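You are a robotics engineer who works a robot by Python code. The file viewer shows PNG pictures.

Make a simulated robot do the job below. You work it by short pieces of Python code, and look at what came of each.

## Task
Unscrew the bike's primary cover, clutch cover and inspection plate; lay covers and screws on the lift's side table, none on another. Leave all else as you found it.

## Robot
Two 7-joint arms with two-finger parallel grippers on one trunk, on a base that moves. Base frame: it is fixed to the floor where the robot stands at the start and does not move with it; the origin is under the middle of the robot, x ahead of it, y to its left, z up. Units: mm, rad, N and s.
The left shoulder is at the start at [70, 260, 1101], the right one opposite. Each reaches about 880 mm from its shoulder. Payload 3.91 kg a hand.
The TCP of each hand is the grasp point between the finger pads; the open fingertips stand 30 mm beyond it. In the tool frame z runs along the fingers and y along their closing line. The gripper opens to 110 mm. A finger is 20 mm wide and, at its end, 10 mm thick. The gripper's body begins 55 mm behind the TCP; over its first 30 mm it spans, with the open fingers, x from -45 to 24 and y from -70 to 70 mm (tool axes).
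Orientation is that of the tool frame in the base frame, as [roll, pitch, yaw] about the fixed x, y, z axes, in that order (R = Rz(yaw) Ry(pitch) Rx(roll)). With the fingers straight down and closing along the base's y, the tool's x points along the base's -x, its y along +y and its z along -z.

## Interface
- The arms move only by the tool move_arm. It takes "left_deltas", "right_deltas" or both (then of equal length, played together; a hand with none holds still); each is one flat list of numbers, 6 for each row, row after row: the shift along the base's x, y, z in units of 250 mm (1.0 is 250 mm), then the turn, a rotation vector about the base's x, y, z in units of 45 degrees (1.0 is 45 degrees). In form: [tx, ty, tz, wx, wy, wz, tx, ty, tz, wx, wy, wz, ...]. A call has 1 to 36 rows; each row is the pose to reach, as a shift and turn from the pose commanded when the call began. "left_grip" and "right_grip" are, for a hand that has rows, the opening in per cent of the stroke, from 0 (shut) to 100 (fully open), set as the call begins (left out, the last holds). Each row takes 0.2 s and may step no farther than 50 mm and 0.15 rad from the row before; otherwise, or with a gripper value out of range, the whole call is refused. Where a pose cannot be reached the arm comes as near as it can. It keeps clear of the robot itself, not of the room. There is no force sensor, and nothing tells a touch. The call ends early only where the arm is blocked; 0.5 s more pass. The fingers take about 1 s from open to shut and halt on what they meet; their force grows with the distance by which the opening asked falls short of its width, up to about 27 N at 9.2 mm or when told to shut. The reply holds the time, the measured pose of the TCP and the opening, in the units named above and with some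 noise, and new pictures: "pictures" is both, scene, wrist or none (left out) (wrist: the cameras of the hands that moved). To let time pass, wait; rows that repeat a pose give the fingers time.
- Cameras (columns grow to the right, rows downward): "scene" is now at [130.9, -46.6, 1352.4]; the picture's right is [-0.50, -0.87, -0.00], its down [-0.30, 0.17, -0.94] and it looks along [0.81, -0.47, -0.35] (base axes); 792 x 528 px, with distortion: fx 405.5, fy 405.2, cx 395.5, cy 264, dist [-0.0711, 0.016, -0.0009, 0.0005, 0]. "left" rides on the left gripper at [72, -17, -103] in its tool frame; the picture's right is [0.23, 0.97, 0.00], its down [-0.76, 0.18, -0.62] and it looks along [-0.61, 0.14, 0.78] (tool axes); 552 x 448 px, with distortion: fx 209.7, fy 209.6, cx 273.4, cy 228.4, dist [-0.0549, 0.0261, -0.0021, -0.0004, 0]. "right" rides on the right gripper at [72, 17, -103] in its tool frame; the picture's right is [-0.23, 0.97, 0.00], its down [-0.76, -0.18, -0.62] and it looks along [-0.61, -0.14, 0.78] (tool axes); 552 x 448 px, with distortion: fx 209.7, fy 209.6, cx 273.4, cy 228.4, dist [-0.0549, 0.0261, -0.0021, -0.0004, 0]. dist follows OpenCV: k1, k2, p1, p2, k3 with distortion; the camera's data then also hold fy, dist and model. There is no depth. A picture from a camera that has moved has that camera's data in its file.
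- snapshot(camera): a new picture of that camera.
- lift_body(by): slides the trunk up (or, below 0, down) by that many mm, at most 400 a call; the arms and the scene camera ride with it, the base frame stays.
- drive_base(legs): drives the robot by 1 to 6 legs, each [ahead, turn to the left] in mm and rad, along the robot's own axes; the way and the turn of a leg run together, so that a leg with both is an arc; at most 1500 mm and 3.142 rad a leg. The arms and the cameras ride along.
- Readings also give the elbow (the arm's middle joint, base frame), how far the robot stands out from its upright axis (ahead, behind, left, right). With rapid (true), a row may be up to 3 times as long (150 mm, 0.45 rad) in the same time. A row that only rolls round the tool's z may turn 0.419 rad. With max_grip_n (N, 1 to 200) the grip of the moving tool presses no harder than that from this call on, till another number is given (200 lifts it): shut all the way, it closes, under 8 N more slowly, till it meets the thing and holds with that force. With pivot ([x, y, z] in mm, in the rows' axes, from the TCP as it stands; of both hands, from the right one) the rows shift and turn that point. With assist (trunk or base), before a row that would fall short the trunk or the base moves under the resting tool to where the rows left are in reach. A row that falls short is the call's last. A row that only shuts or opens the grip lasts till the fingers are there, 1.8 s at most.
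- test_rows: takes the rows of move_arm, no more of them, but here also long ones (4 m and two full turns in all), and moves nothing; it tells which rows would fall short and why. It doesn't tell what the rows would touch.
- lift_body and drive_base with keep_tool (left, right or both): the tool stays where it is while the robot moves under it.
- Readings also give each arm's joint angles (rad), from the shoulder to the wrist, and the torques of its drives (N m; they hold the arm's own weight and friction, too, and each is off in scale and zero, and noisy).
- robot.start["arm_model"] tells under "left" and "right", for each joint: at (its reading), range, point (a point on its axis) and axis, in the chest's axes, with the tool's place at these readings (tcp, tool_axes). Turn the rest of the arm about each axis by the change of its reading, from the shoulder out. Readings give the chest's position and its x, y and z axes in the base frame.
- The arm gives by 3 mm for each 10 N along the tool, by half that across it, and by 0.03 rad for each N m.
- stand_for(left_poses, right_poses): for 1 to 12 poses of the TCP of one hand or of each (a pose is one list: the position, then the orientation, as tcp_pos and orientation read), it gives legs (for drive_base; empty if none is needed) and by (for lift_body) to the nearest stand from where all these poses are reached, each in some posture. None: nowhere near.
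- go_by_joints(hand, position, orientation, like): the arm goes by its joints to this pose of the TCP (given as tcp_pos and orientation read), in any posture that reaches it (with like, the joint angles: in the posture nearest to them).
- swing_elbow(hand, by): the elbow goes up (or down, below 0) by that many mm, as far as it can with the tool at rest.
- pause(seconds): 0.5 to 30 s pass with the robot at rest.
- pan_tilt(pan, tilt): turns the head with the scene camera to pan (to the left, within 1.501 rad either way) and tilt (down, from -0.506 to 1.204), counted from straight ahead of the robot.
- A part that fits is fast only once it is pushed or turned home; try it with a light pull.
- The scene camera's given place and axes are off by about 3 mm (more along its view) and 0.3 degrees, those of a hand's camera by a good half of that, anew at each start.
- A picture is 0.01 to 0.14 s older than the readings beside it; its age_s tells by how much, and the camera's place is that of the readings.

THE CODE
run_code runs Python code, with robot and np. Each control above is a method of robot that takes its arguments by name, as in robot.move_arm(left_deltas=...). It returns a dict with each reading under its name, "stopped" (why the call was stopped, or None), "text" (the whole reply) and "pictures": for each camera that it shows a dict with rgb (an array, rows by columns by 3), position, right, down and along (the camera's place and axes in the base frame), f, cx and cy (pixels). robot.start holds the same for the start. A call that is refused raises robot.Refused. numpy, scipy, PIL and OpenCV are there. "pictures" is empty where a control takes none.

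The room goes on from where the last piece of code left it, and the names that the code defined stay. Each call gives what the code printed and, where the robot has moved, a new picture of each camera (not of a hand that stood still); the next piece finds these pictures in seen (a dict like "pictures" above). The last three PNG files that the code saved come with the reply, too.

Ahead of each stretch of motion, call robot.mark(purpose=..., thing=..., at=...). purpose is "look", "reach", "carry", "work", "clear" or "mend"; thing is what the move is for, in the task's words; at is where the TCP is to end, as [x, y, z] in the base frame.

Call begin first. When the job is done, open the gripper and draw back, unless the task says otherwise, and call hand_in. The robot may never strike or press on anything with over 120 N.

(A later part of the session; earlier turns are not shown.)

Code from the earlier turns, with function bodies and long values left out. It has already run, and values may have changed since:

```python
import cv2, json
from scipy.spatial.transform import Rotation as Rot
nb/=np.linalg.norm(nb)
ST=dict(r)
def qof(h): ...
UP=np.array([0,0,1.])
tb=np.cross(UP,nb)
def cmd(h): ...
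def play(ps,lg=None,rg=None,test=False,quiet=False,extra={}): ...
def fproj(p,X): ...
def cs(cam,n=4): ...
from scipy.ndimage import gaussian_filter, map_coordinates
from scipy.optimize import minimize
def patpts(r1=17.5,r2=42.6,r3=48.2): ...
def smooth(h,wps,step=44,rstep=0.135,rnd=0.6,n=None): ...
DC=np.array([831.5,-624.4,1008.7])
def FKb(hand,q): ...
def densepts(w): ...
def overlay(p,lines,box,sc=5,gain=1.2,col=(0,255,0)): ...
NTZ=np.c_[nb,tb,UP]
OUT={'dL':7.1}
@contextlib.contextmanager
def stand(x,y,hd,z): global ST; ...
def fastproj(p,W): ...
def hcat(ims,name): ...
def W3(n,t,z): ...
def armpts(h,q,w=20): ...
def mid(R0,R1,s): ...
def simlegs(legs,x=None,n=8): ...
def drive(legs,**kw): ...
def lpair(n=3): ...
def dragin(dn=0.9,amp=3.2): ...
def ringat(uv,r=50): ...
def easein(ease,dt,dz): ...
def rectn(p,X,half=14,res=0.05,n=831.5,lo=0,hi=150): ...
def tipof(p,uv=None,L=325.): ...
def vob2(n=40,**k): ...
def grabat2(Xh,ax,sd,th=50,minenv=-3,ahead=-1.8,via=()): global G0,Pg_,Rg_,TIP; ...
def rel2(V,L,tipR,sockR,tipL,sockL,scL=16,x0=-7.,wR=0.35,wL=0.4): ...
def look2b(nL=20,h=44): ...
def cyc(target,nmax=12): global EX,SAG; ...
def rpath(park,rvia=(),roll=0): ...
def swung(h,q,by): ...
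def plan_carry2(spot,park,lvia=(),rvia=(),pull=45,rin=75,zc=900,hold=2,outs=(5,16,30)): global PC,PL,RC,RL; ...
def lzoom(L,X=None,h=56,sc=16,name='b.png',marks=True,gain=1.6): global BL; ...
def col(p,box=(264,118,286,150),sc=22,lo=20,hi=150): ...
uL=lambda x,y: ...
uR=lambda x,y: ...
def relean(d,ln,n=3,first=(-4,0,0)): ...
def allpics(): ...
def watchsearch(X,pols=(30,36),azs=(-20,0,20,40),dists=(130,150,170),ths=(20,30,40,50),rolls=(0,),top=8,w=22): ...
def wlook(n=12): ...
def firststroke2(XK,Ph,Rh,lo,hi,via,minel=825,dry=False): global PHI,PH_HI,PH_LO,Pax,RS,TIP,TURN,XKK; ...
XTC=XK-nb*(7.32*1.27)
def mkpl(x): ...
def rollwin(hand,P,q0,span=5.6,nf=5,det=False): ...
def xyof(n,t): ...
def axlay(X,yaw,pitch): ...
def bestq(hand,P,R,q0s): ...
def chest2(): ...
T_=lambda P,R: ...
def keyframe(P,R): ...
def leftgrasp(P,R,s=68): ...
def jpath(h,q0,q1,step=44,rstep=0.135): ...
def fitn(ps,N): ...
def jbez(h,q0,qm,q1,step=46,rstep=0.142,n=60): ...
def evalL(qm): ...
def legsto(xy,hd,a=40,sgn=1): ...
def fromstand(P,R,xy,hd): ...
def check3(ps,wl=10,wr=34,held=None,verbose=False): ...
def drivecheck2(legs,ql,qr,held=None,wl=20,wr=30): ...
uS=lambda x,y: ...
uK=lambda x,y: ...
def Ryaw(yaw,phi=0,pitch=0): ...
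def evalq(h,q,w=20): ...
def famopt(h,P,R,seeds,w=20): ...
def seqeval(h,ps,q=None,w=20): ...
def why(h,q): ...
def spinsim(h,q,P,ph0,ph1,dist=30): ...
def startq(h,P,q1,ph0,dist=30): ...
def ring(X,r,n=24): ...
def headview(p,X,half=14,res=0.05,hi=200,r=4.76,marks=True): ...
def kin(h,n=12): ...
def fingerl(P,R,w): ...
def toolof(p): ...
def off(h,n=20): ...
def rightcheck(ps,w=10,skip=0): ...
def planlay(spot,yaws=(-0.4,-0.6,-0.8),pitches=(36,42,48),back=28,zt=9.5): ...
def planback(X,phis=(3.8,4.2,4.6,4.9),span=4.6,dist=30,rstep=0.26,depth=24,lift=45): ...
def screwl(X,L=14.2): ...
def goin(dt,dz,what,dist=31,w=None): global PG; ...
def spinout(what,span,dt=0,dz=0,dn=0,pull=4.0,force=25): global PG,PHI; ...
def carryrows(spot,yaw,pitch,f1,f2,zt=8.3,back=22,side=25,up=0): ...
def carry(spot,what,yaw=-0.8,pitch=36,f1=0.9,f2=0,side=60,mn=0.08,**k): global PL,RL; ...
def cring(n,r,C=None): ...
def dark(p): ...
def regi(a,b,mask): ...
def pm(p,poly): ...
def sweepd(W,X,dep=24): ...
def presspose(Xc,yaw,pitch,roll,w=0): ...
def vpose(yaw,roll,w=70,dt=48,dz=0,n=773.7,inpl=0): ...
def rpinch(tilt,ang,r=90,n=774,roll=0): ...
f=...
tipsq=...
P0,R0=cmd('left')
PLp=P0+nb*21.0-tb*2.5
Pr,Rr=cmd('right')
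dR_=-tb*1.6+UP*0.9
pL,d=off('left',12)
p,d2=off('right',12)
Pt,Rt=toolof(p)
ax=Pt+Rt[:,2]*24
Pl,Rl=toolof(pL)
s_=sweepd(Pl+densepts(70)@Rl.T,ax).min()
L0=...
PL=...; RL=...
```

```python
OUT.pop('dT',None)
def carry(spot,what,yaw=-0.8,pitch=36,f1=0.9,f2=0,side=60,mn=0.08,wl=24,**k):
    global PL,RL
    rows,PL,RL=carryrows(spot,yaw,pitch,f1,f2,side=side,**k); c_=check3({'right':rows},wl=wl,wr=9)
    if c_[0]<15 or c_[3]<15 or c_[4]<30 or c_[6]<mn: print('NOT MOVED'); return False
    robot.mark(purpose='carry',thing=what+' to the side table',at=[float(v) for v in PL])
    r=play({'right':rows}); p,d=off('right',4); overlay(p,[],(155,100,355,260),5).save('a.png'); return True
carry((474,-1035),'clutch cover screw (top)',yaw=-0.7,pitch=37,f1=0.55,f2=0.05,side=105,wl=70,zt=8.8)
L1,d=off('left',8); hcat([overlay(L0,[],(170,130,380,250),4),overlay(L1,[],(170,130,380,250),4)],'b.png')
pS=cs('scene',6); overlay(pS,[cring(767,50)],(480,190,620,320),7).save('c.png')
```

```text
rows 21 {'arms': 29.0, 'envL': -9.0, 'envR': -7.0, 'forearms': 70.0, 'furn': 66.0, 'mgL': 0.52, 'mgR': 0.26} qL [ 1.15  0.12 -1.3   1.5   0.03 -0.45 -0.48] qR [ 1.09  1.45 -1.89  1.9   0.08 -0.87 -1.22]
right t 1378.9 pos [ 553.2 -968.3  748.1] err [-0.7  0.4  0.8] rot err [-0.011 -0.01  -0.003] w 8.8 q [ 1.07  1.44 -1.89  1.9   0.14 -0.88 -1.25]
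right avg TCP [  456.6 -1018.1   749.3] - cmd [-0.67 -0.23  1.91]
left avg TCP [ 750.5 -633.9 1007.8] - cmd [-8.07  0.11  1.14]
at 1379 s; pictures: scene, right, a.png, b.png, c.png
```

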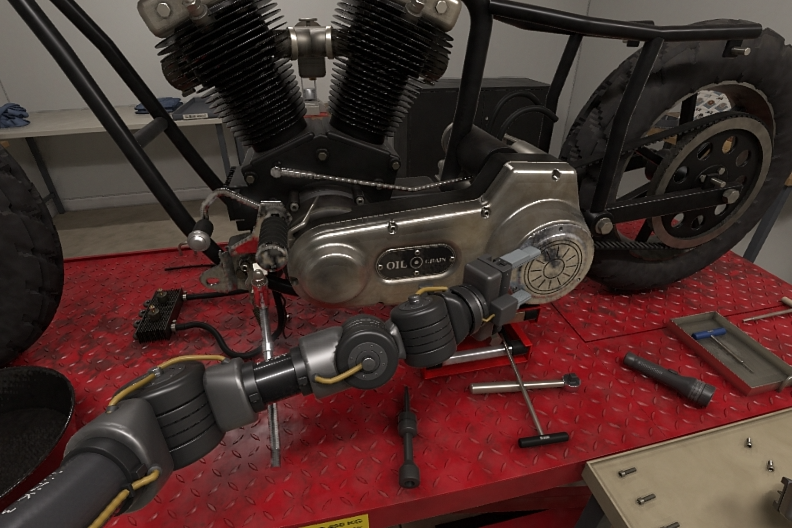

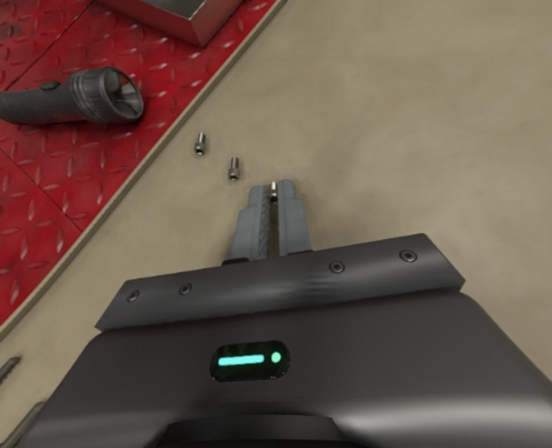

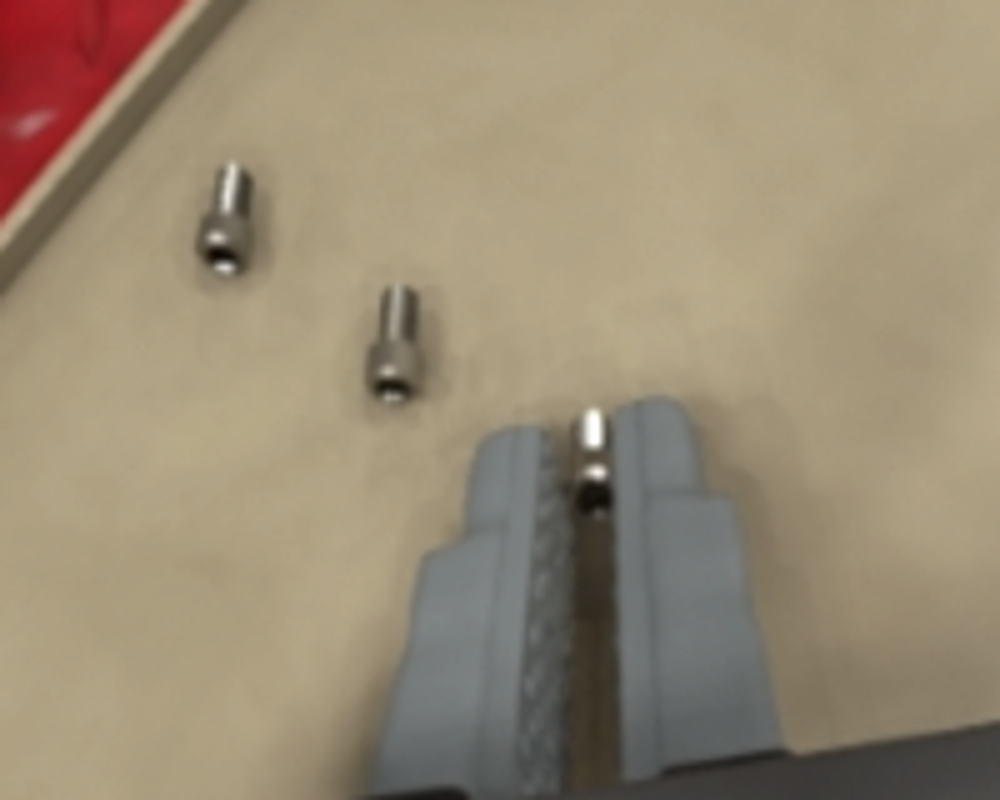

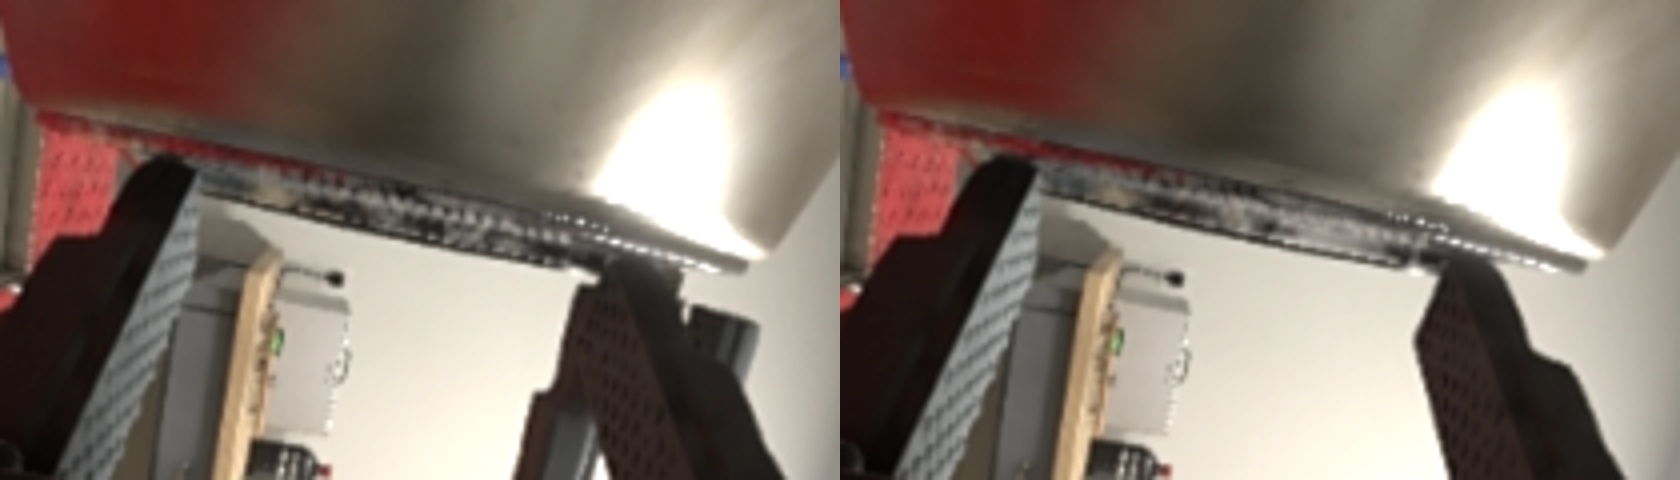

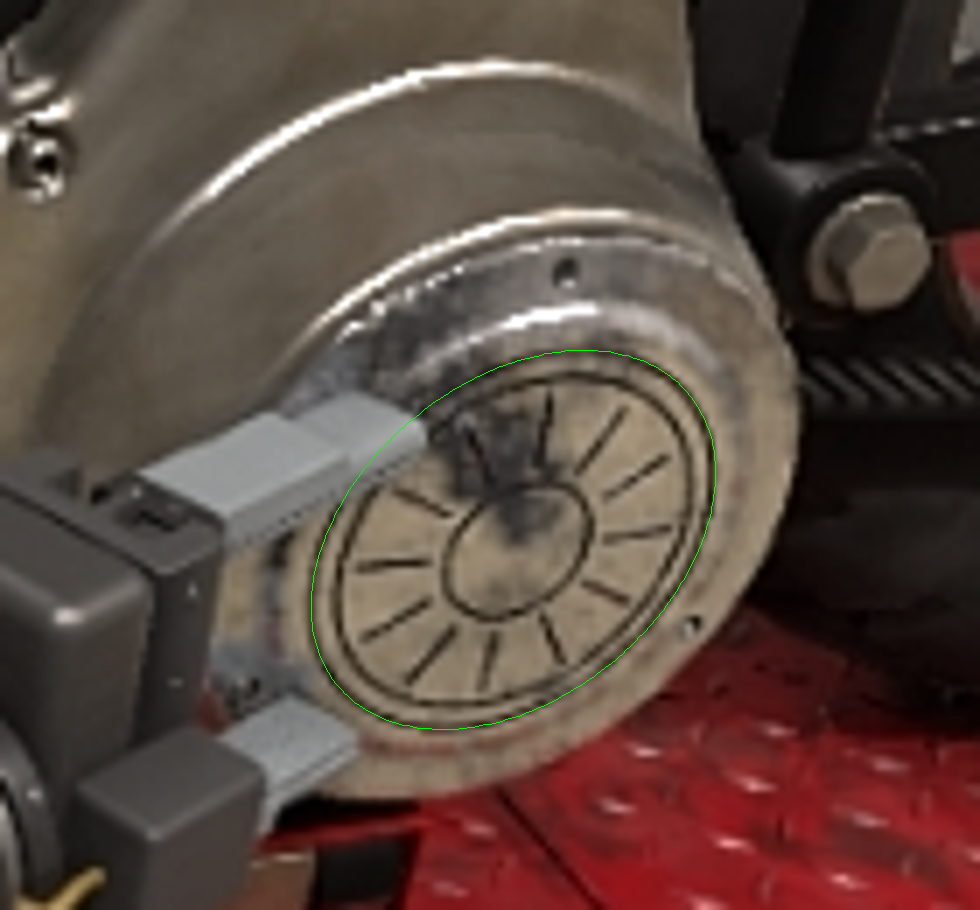

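```python
P,R=cmd('right'); Pl,Rl=cmd('left'); SD=-tb*np.cos(np.radians(22))+UP*np.sin(np.radians(22))
S0=cs('scene',8)
robot.mark(purpose='clear',thing='clutch cover screw (top)',at=[float(v) for v in P+UP*45])
Pa=P+UP*45-R[:,2]*12
play({'right':[(P+UP*0.5,R),(P+UP*1.0,R),(P+UP*1.0,R),(P+(Pa-P)*0.3,R),(Pa,R)]},rg=19,quiet=True); pT=cs('right',3)
robot.mark(purpose='work',thing='clutch cover',at=[float(v) for v in Pl+SD*7])
r=play({'left':[(Pl+SD*d_,Rl) for d_ in(2,4.5,7)]})
L1,d=off('left',8); S1=cs('scene',8)
hcat([overlay(L0,[],(170,130,380,250),4),overlay(L1,[],(170,130,380,250),4)],'b.png')
hcat([overlay(S0,[cring(767,50)],(480,190,620,320),6),overlay(S1,[cring(767,50)],(480,190,620,320),6)],'c.png'); overlay(pT,[],(155,100,355,260),3).save('a.png'); print(ST['left_joint torques'])
```

```text
left t 1381.7 pos [ 811.4 -559.8 1008. ] err [-5.7  4.1 -1.3] rot err [ 0.005  0.002 -0.01 ] w 70.9 q [ 1.15  0.11 -1.3   1.49  0.04 -0.45 -0.48]
left avg TCP [ 752.2 -635.5 1009.7] - cmd [-6.32  5.07  0.42]
[24.64, -1.72, 8.79, -0.3, 2.86, -0.57, -0.01]
at 1382 s; pictures: scene, right, b.png, c.png, a.png
```

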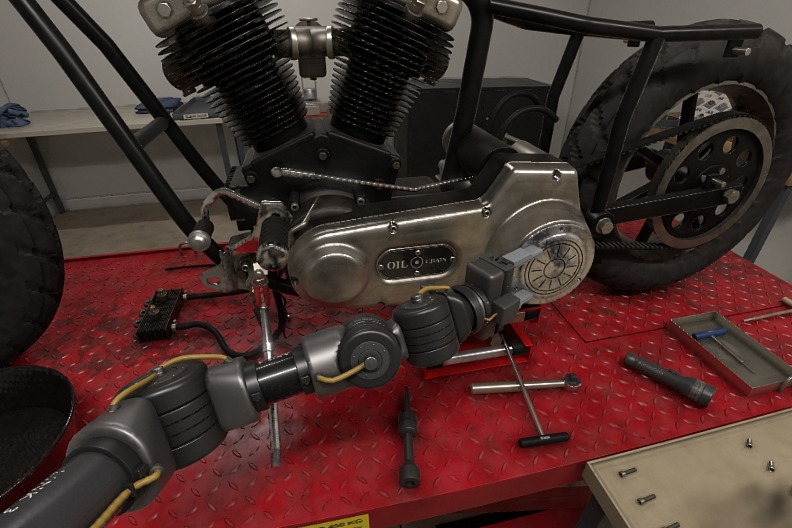

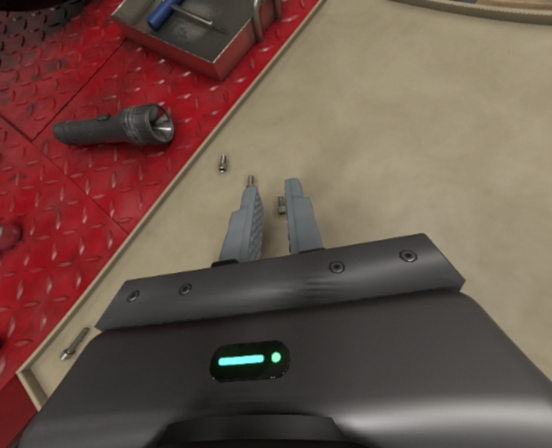

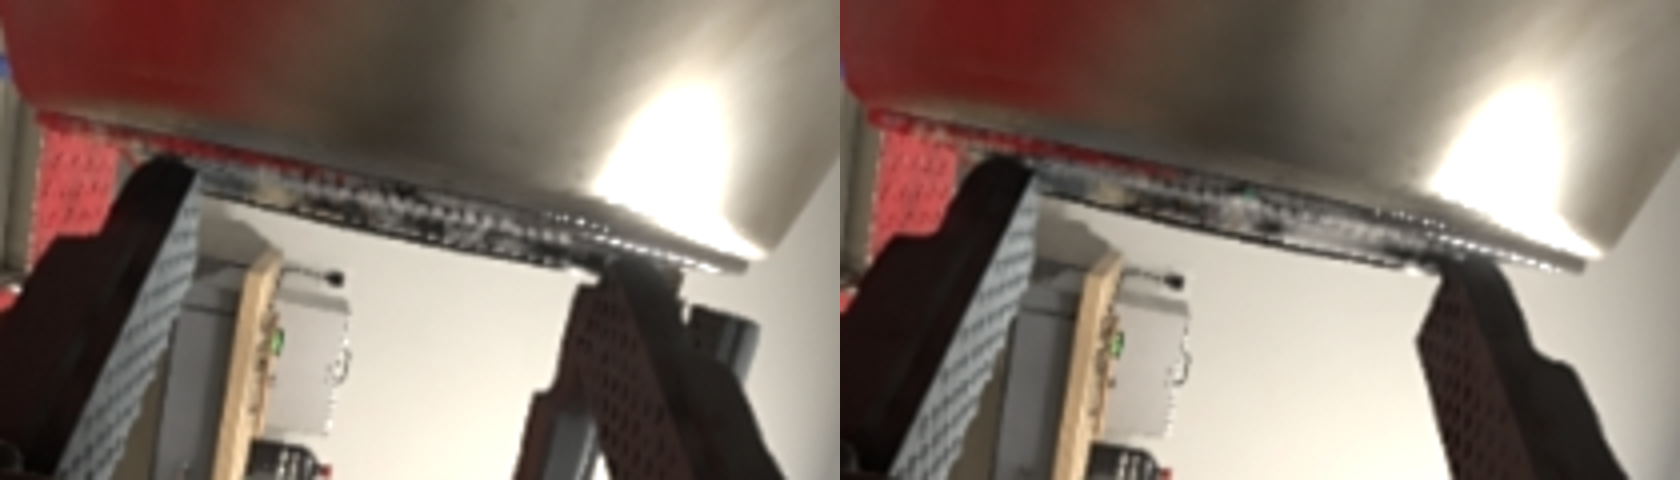

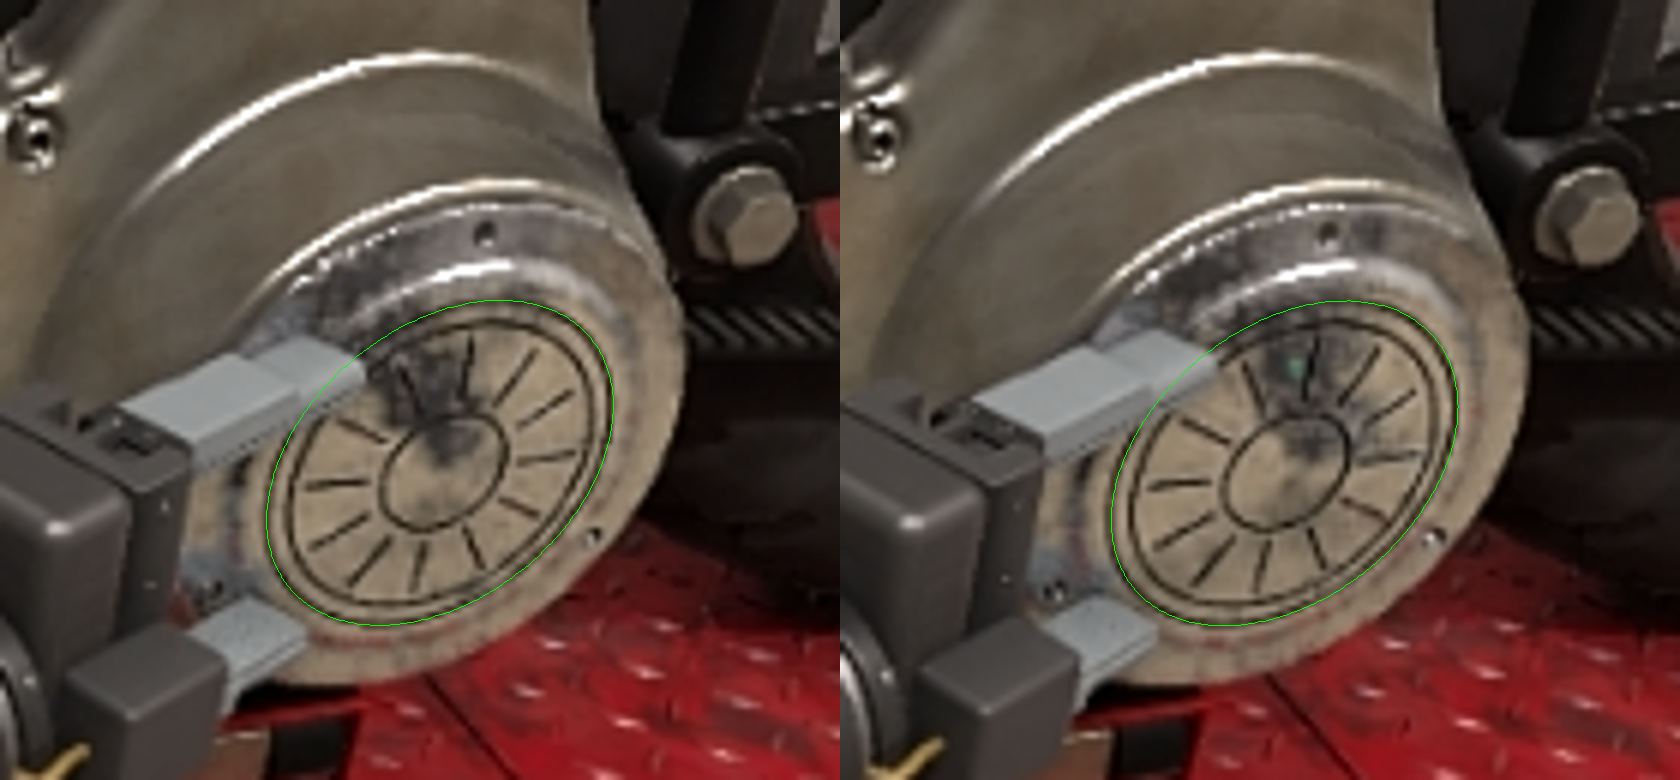

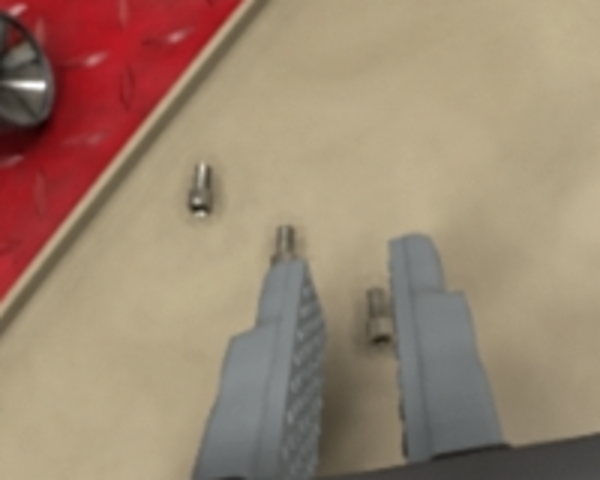

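```python
Pl,Rl=cmd('left')
r=play({'left':[(Pl+SD*1.2-nb*1.2,Rl),(Pl+SD*3-nb*2.2,Rl)]})
L2,d=off('left',8); S2=cs('scene',8)
hcat([overlay(L0,[],(170,130,380,250),4),overlay(L2,[],(170,130,380,250),4)],'b.png')
hcat([overlay(S0,[cring(767,50)],(480,190,620,320),6),overlay(S2,[cring(767,50)],(480,190,620,320),6)],'c.png'); print(ST['left_joint torques'])
def covershift(Sa,Sb):
    ga,gb=[np.asarray(x['rgb'],np.float32).mean(2) for x in(Sa,Sb)]
    m=pm(Sa,cring(767,44,DC-tb*6))&~pm(Sa,ring(W3(767,-650,1040),35))
    a=regi(dark(Sa),dark(Sb),m); b=regi(ga,gb,pm(Sa,ring(XTC,14))|pm(Sa,ring(W3(829,-710,1141),14))); print('cover',a,'primary',b,'px/mm t',(fproj(Sa,DC+tb)-fproj(Sa,DC)).round(2))
covershift(S0,S1); covershift(S0,S2)
```

```text
left t 1382.3 pos [ 811.2 -560.3 1008.4] err [-4.   6.6 -2. ] rot err [ 0.007  0.002 -0.003] w 71.4 q [ 1.15  0.11 -1.3   1.5   0.03 -0.47 -0.48]
left avg TCP [ 749.9 -635.1 1010.3] - cmd [-6.47  8.24 -0.14]
[24.56, -4.33, 8.18, 2.43, 2.84, 0.29, 0.0]
cover (array([0.55, 0.01]), np.float64(0.85)) primary (array([0.58, 0.01]), np.float64(0.98)) px/mm t [[-0.56  0.07]]
cover (array([1.12, 0.19]), np.float64(0.86)) primary (array([1.27, 0.11]), np.float64(0.98)) px/mm t [[-0.56  0.07]]
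at 1382 s; pictures: scene, b.png, c.png
```

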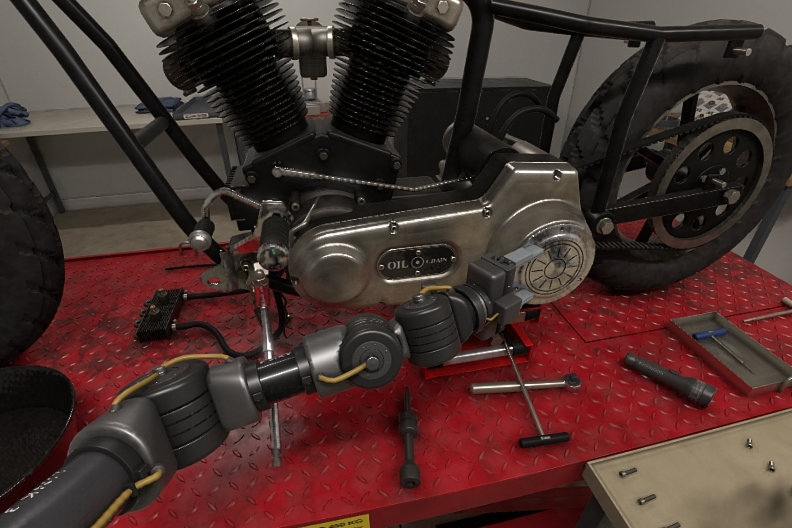

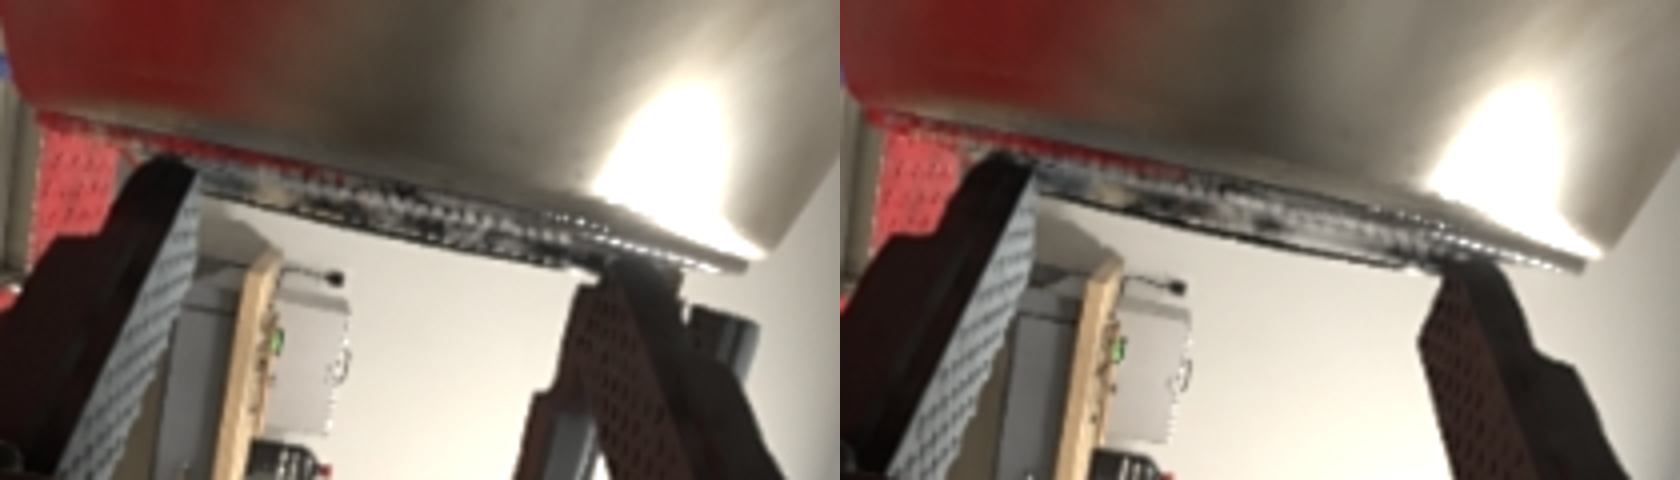

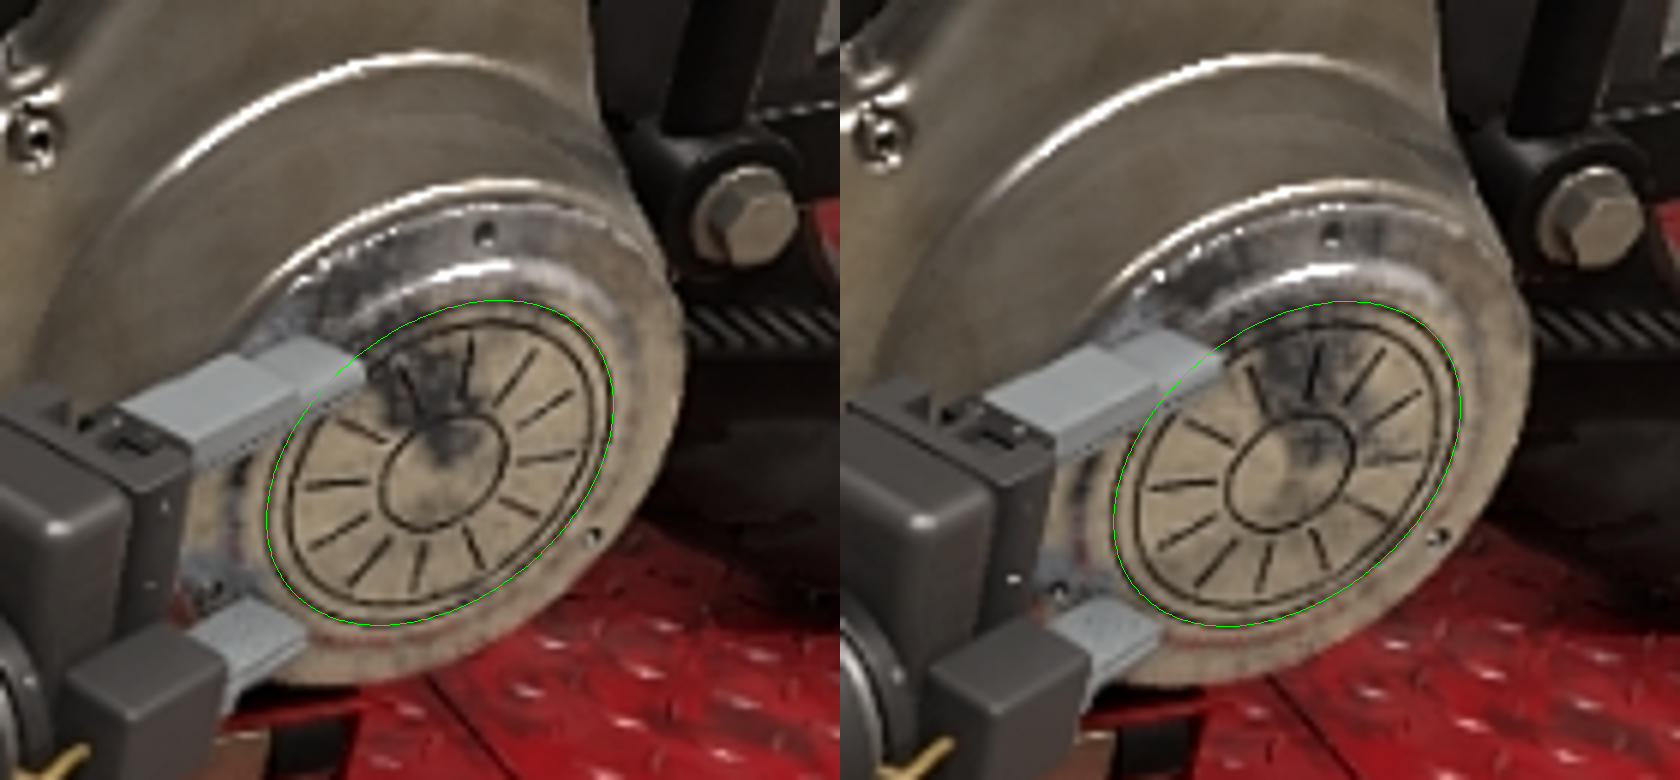

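```python
def rimpose(s,a=7,w=60,gap=0.0,n=776.0,C=None,Rr=75.5):
    C=DC if C is None else C; R=Ryaw(np.radians(-s*a),-s*np.pi/2); X=C+nb*(n-C@nb)+tb*s*(np.sqrt(Rr**2-(w/2)**2)+gap); return X-R@[-10,0,30],R
for a in(4,8,12,16):
    Pl,Rl=rimpose(1,a); Pr,Rr=rimpose(-1,a)
    bl=famopt('left',Pl,Rl,[qof('left')]); br=famopt('right',Pr,Rr,[[1.2,0.8,-1.3,1.8,0,-0.5,0.]])
    A,ra=armpts('left',bl[4],60); B_,rb=armpts('right',br[4],60)
    print(a,f(bl),f(br),'arms',(np.linalg.norm(A[:,None]-B_[None],axis=2)-ra[:,None]-rb[None]).min().round())
    print('    pulled',f(famopt('left',Pl-nb*100,Rl,[bl[4]])),f(famopt('right',Pr-nb*100,Rr,[br[4]])))
Pl,Rl=cmd('left'); r=play({'left':[(Pl-SD*4+nb*0.6,Rl),(Pl-SD*8+nb*0.8,Rl)]})
```

```text
4 (0.1, 73, 197, [1.46, -0.3, -1.75, 1.22, -0.11, -1.73, 0.29]) (0.66, 138, 197, [1.3, 1.04, -1.61, 1.86, 0.32, -0.46, -0.23]) arms 66.0
    pulled (0.01, 95, 230, [1.43, -0.37, -1.73, 1.42, -0.12, -2.0, 0.28]) (0.35, 218, 200, [1.64, 1.21, -2.19, 2.16, 0.64, -0.52, -0.31])
8 (0.14, 61, 196, [1.48, -0.26, -1.84, 1.29, 0.14, -1.68, 0.11]) (0.69, 141, 196, [1.44, 1.04, -1.79, 1.82, 0.37, -0.36, -0.16]) arms 78.0
    pulled (0.05, 83, 228, [1.44, -0.33, -1.74, 1.49, -0.14, -1.96, 0.29]) (0.39, 218, 203, [1.25, 1.28, -1.65, 2.13, 0.4, -0.4, -0.3])
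12 (0.18, 53, 196, [1.5, -0.23, -1.87, 1.35, 0.23, -1.63, 0.06]) (0.74, 119, 121, [0.66, 0.81, -0.44, 1.78, -0.36, -0.25, -0.51]) arms 90.0
    pulled (0.1, 71, 227, [1.48, -0.3, -1.8, 1.55, -0.04, -1.91, 0.25]) (0.43, 78, 80, [0.31, 0.81, -0.0, 2.08, -0.55, -0.3, -0.46])
16 (0.22, 45, 195, [1.52, -0.19, -1.88, 1.4, 0.21, -1.58, 0.1]) (0.79, 126, 128, [0.68, 0.82, -0.44, 1.73, -0.4, -0.14, -0.5]) arms 105.0
    pulled (0.14, 62, 225, [1.47, -0.26, -1.77, 1.6, -0.16, -1.86, 0.34]) (0.48, 84, 86, [0.32, 0.83, 0.0, 2.03, -0.59, -0.19, -0.45])
left t 1383.0 pos [ 811.3 -559.6 1007.5] err [-4.  -0.2  0.1] rot err [ 0.001 -0.001 -0.008] w 70.3 q [ 1.14  0.11 -1.3   1.5   0.04 -0.46 -0.49]
at 1383 s; pictures: scene
```

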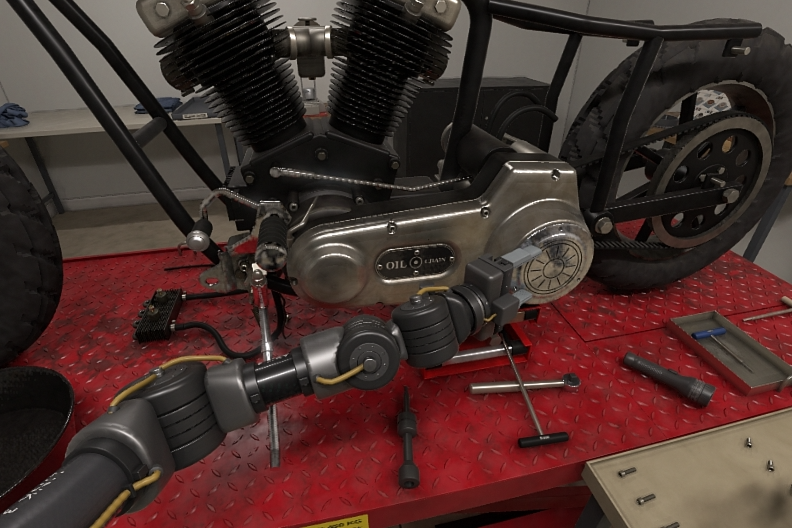

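```python
Pl,Rl=rimpose(1,9); Pr,Rr=rimpose(-1,9)
for n_,t_,hd,z_ in[(158,-315,-0.163,1110),(158,-315,-0.163,1000),(158,-315,-0.163,1230),(158,-315,-0.32,1110),(158,-315,-0.5,1110),(80,-295,-0.3,1110),(60,-290,-0.5,1110),(100,-390,-0.35,1110),(60,-400,-0.4,1110),(140,-400,-0.3,1110),(20,-400,-0.5,1110)]:
    with stand(*xyof(n_,t_),hd,z_):
        sl=[[1.48,-0.26,-1.84,1.29,0.14,-1.68,0.11],[1.3,0.0,-1.5,1.4,0,-1.7,0]]; sr=[[1.44,1.04,-1.79,1.82,0.37,-0.36,-0.16]]
        o=[f(famopt(h,P-nb*d_,R,s)) for d_ in(0,60) for h,P,R,s in(('left',Pl,Rl,sl),('right',Pr,Rr,sr))]
    print(n_,t_,hd,z_,o[0],[None if x is None else x[:2] for x in o[1:]])
print(ST['stands out'])
```

```text
158 -315 -0.163 1110 (0.16, 58, 196, [1.5, -0.24, -1.83, 1.32, 0.13, -1.67, 0.12]) [(0.7, 142), (0.13, 68), (0.51, 196)]
158 -315 -0.163 1000 (0.19, 78, 187, [1.58, -0.22, -1.55, 1.37, -0.02, -1.69, -0.01]) [(0.66, 102), (0.14, 82), (0.47, 82)]
158 -315 -0.163 1230 (0.08, 89, 196, [1.34, -0.32, -2.1, 1.12, 0.28, -1.6, 0.21]) [(0.88, 142), (0.06, 97), (0.69, 196)]
158 -315 -0.32 1110 (0.18, 22, 196, [1.44, -0.05, -1.62, 1.49, -0.43, -1.83, 0.5]) [(0.86, 126), (0.02, 33), (0.65, 104)]
158 -315 -0.5 1110 (0.02, 2, 196, [1.37, 0.18, -1.5, 1.69, -0.52, -1.99, 0.5]) [(0.91, 142), None, (0.83, 196)]
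80 -295 -0.3 1110 (0.31, 104, 196, [1.48, -0.09, -1.81, 1.19, 0.22, -1.53, 0.03]) [(1.04, 142), (0.29, 106), (0.94, 196)]
60 -290 -0.5 1110 (0.38, 87, 150, [1.47, 0.11, -1.98, 1.26, 1.04, -1.63, -0.61]) [(0.61, 142), (0.18, 74), (0.82, 196)]
100 -390 -0.35 1110 (0.24, 29, 196, [1.53, 0.22, -1.8, 1.7, -0.11, -1.77, 0.34]) [(0.93, 142), (0.05, 42), (0.76, 196)]
60 -400 -0.4 1110 (0.31, 54, 196, [1.6, 0.31, -1.99, 1.68, 0.31, -1.7, 0.1]) [(0.74, 142), (0.13, 57), (0.89, 196)]
140 -400 -0.3 1110 (0.13, 17, 196, [1.65, 0.1, -2.08, 1.76, 0.47, -1.88, 0.04]) [(0.77, 142), None, (0.55, 196)]
20 -400 -0.5 1110 (0.37, 69, 196, [1.56, 0.49, -1.79, 1.68, -0.28, -1.64, 0.51]) [(0.42, 142), (0.18, 72), (0.63, 196)]
[682.0, 284.0, 342.0, 705.0]
at 1383 s; pictures: none, as the robot has not moved
```

```python
legs=[[-80,-0.14]]; X=simlegs(legs); print((np.array([*X[-1][:2],0])@NTZ).round(),X[-1][2])
robot.mark(purpose='reach',thing='clutch cover',at=[float(v) for v in Pr])
r=drive(legs,keep_tool='left'); S3=cs('scene',6); L3,d=off('left',6)
hcat([overlay(L0,[],(170,130,380,250),4),overlay(L3,[],(170,130,380,250),4)],'b.png')
```

```text
[  83. -289.    0.] -0.3050000000000001
base [  84. -291.] -0.305
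left t 1386.0 pos [ 810.2 -559.  1008.2] err [-5.1  0.4  0.8] rot err [ 0.001  0.001 -0.007] w 69.8 q [ 1.19  0.22 -1.25  1.32  0.02 -0.32 -0.44]
right t 1386.0 pos [ 371.5 -987.1  798.2] err [-2.1  2.1 -1.4] rot err [-0.003 -0.     0.003] w 18.6 q [ 1.14  1.55 -1.77  2.03 -0.13 -0.9  -1.16]
left avg TCP [ 750.9 -634.8 1009.3] - cmd [-6.22  1.09  1.86]
at 1386 s; pictures: scene, right, b.png
```

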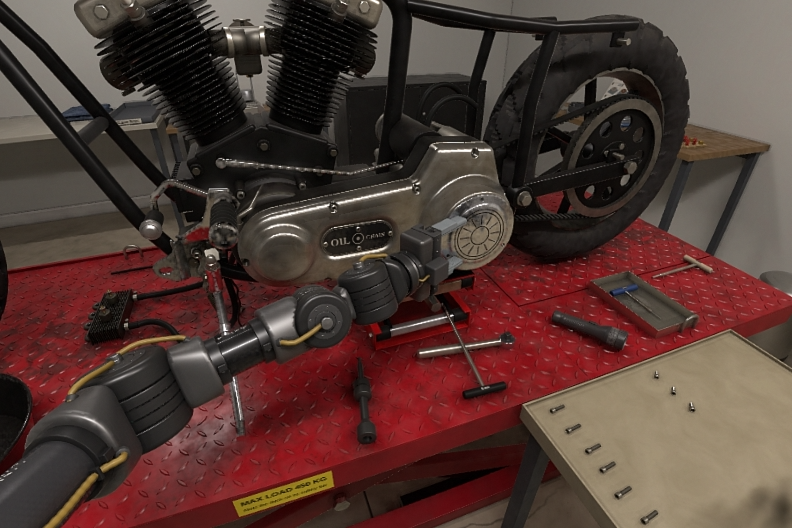

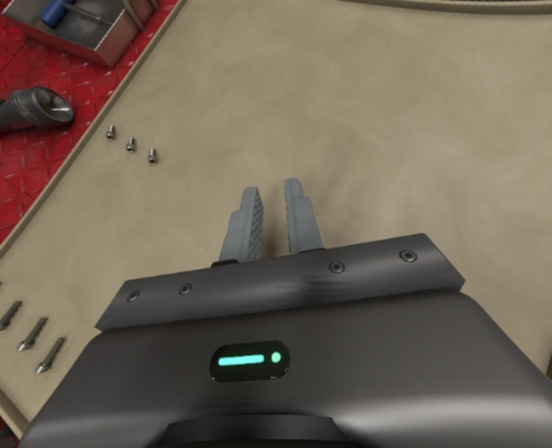

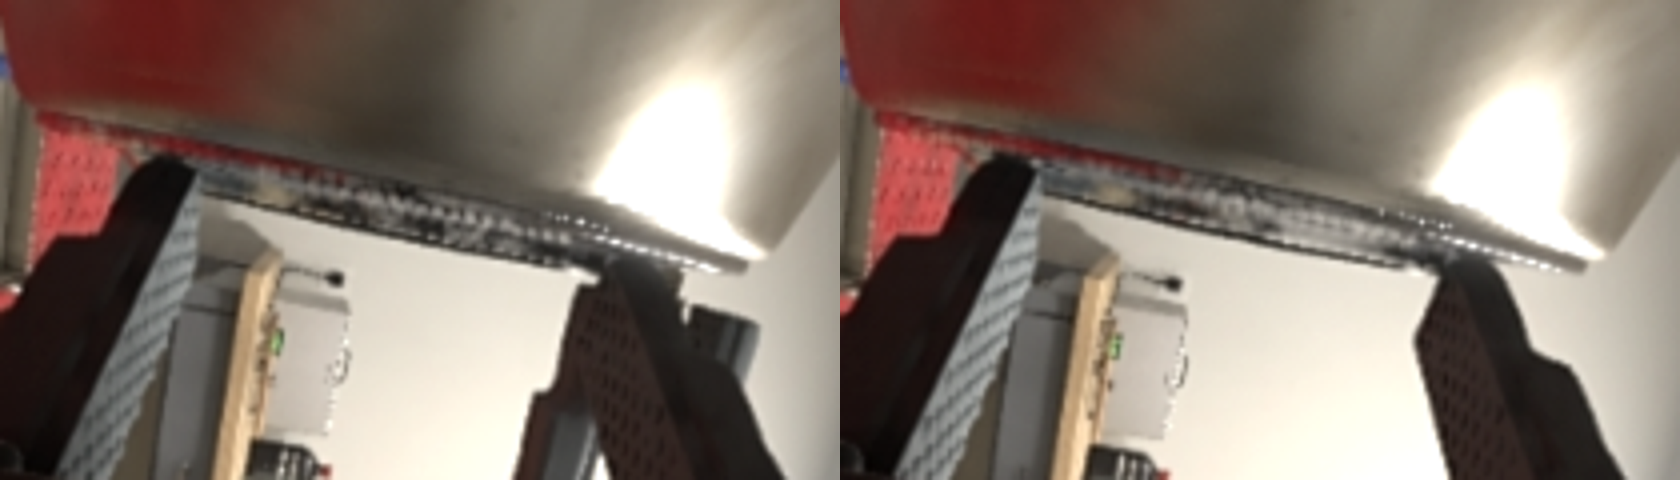

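```python
AA=8; WV=60
Pr,Rr=rimpose(-1,AA,WV,gap=2.0); P0,R0=cmd('right')
rows=smooth('right',[(P0+UP*110+nb*60+tb*50,mid(R0,Rr,0.3)),(Pr-nb*90-tb*20-UP*10,mid(R0,Rr,0.92)),(Pr-nb*14,Rr)],rnd=1.5)
c_=check3({'right':rows},wl=70,wr=WV); print(FKb('right',check3.Q['right'][-1])[2][3]@NTZ)
if c_[0]>20 and c_[2]>2 and c_[6]>0.1:
    robot.mark(purpose='reach',thing='clutch cover',at=[float(v) for v in Pr])
    r=play({'right':rows},rg=WV); p,d=off('right',14); Pt,Rt=toolof(p)
    overlay(p,[cring(767,49),cring(773.7,75.5)]+tipsq(Pt,Rt,WV),(170,130,390,270),7).save('a.png'); overlay(p,[],(170,130,390,270),7).save('b.png')
```

```text
rows 15 {'arms': 108.0, 'envL': -9.0, 'envR': 4.0, 'forearms': 79.0, 'furn': 147.0, 'mgL': 0.62, 'mgR': 0.39} qL [ 1.19  0.22 -1.25  1.32  0.02 -0.32 -0.44] qR [ 1.27  0.68 -1.39  1.38  0.08 -0.13 -0.23]
[ 240.194 -869.768 1025.695]
right t 1389.6 pos [ 805.3 -711.2 1007.9] err [-1.3  1.4 -0.8] rot err [-0.006 -0.001 -0.002] w 60.2 q [ 1.26  0.68 -1.38  1.4   0.08 -0.14 -0.24]
right avg TCP [ 731.8 -785.2 1008.4] - cmd [-1.92  2.34 -0.28]
at 1390 s; pictures: scene, right, a.png, b.png
```

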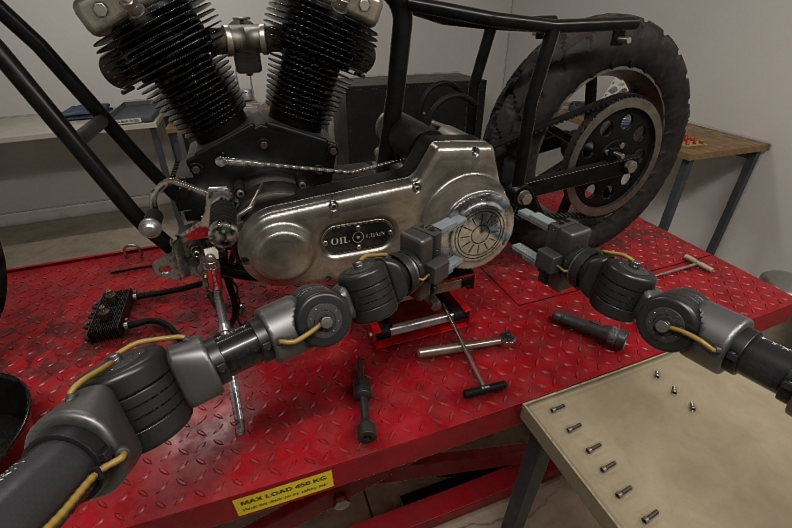

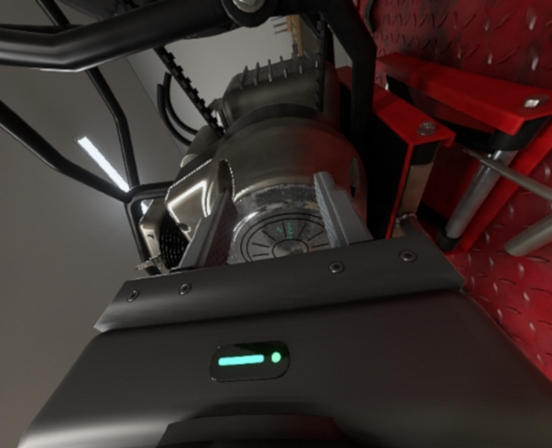

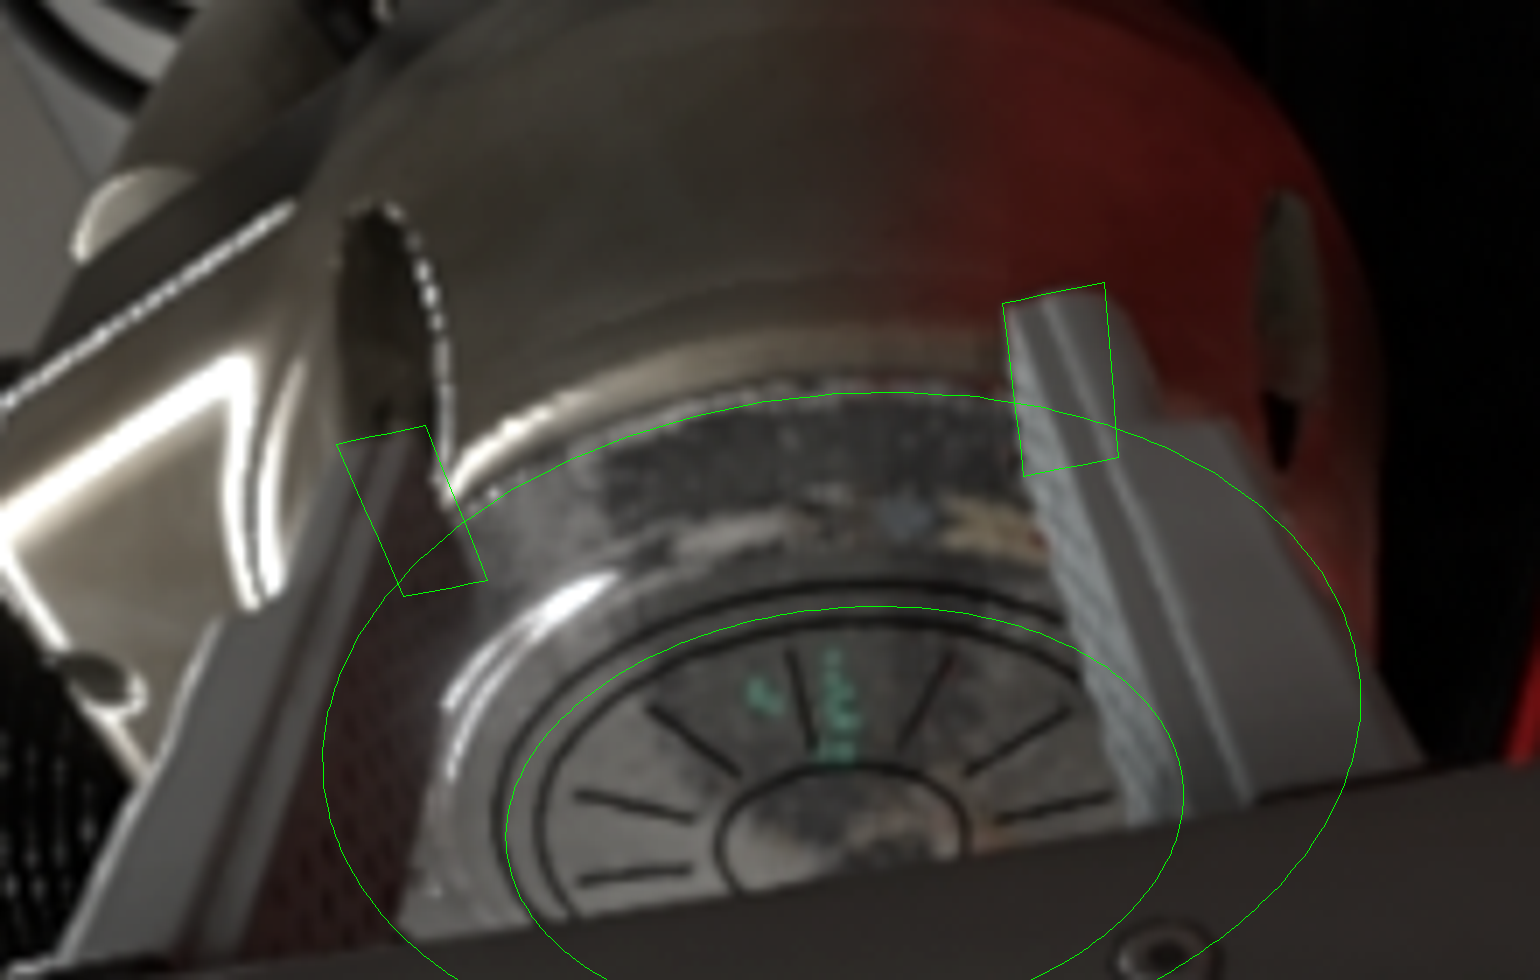

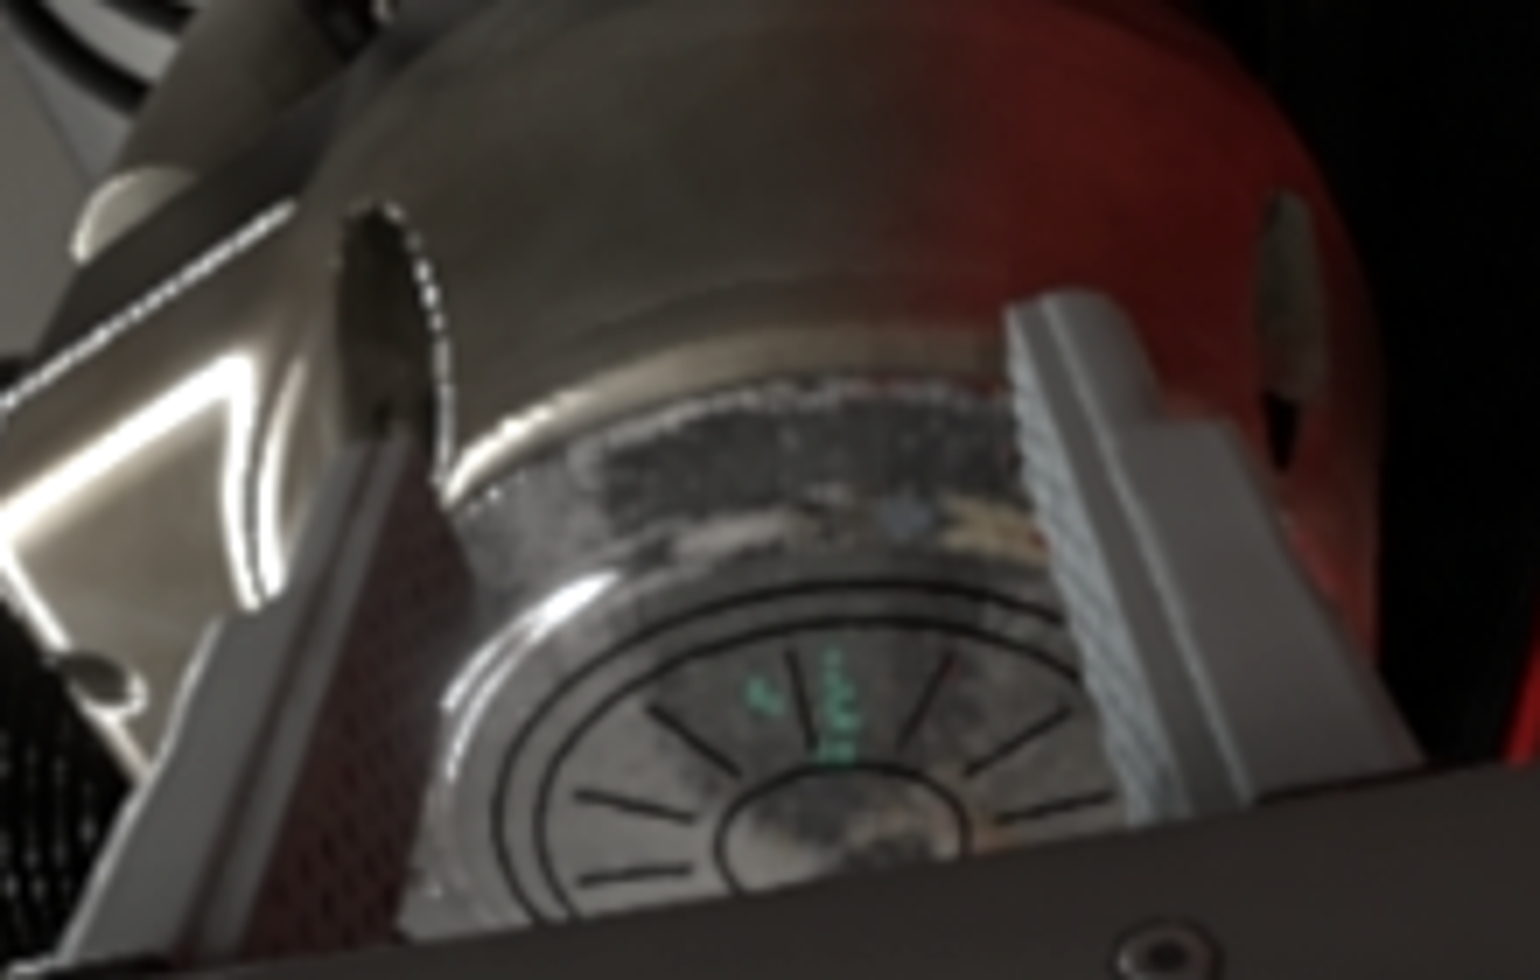

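```python
def ridge2(p):
    g=np.log(np.asarray(p['rgb'],np.float32).mean(2)+15); g=cv2.resize(g,None,fx=4,fy=4,interpolation=cv2.INTER_CUBIC)
    return np.clip(gaussian_filter(g,7)-gaussian_filter(g,1.6),-0.05,0.2)
QP=patpts()
def fitcover(ps,C0,R0=np.eye(3),masks=None,rot=False,rng=4):
    rds=[ridge2(p) for p in ps]; Q=QP[:360] if not rot else QP
    def W(x): return C0+NTZ@x[:3]+(Q[:,:1]*tb+Q[:,1:]*UP)@(Rot.from_rotvec(NTZ@x[3:6]*0.02).as_matrix()@R0).T
    def sc(x):
        s=0
        for p,rd in zip(ps,rds):
            uv=(fastproj(p,W(x))+0.5)*4-0.5; s+=map_coordinates(rd,[uv[:,1],uv[:,0]],order=1).mean()
        return -s
    g=np.arange(-rng,rng+.1,1.); x0=min(((sc(np.array([a,b,c_,0,0,0])),a,b,c_) for a in g for b in g for c_ in g))[1:]
    k=6 if rot else 3; x0=np.r_[x0,0,0,0][:k]
    o=minimize(lambda x:sc(np.r_[x,0,0,0][:6]),x0,method='Nelder-Mead',options=dict(initial_simplex=np.vstack([x0,x0+np.eye(k)*.5]),xatol=.01,fatol=1e-6))
    return o.x.round(2),round(-o.fun,3),W(np.r_[o.x,0,0,0][:6])
x,s_,W=fitcover([p],DC); print('right',x,s_)
S4=cs('scene',10); print('scene',fitcover([S4],DC,rng=6)[:2])
overlay(p,[W[:120],W[120:240],W[240:360],cring(773.7+x[0],75.5,DC+NTZ@x)],(200,160,380,270),8).save('a.png')
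Pt,Rt=toolof(p); Cc=DC+NTZ@x
for sy in(-1,1):
    X=Pt+Rt@[-10,sy*30.1,30]; v=(X-Cc)@NTZ; print('corner rel',v.round(1),'r',np.hypot(v[1],v[2]).round(1))
```

```text
right [-4.4  -7.83 -0.71] 0.091
scene (array([-14.1 ,   8.71,   8.22]), np.float64(0.167))
corner rel [ -2.5 -61.1  30.5] r 68.2
corner rel [ -2.5 -61.2 -29.7] r 68.0
at 1390 s; pictures: a.png
```

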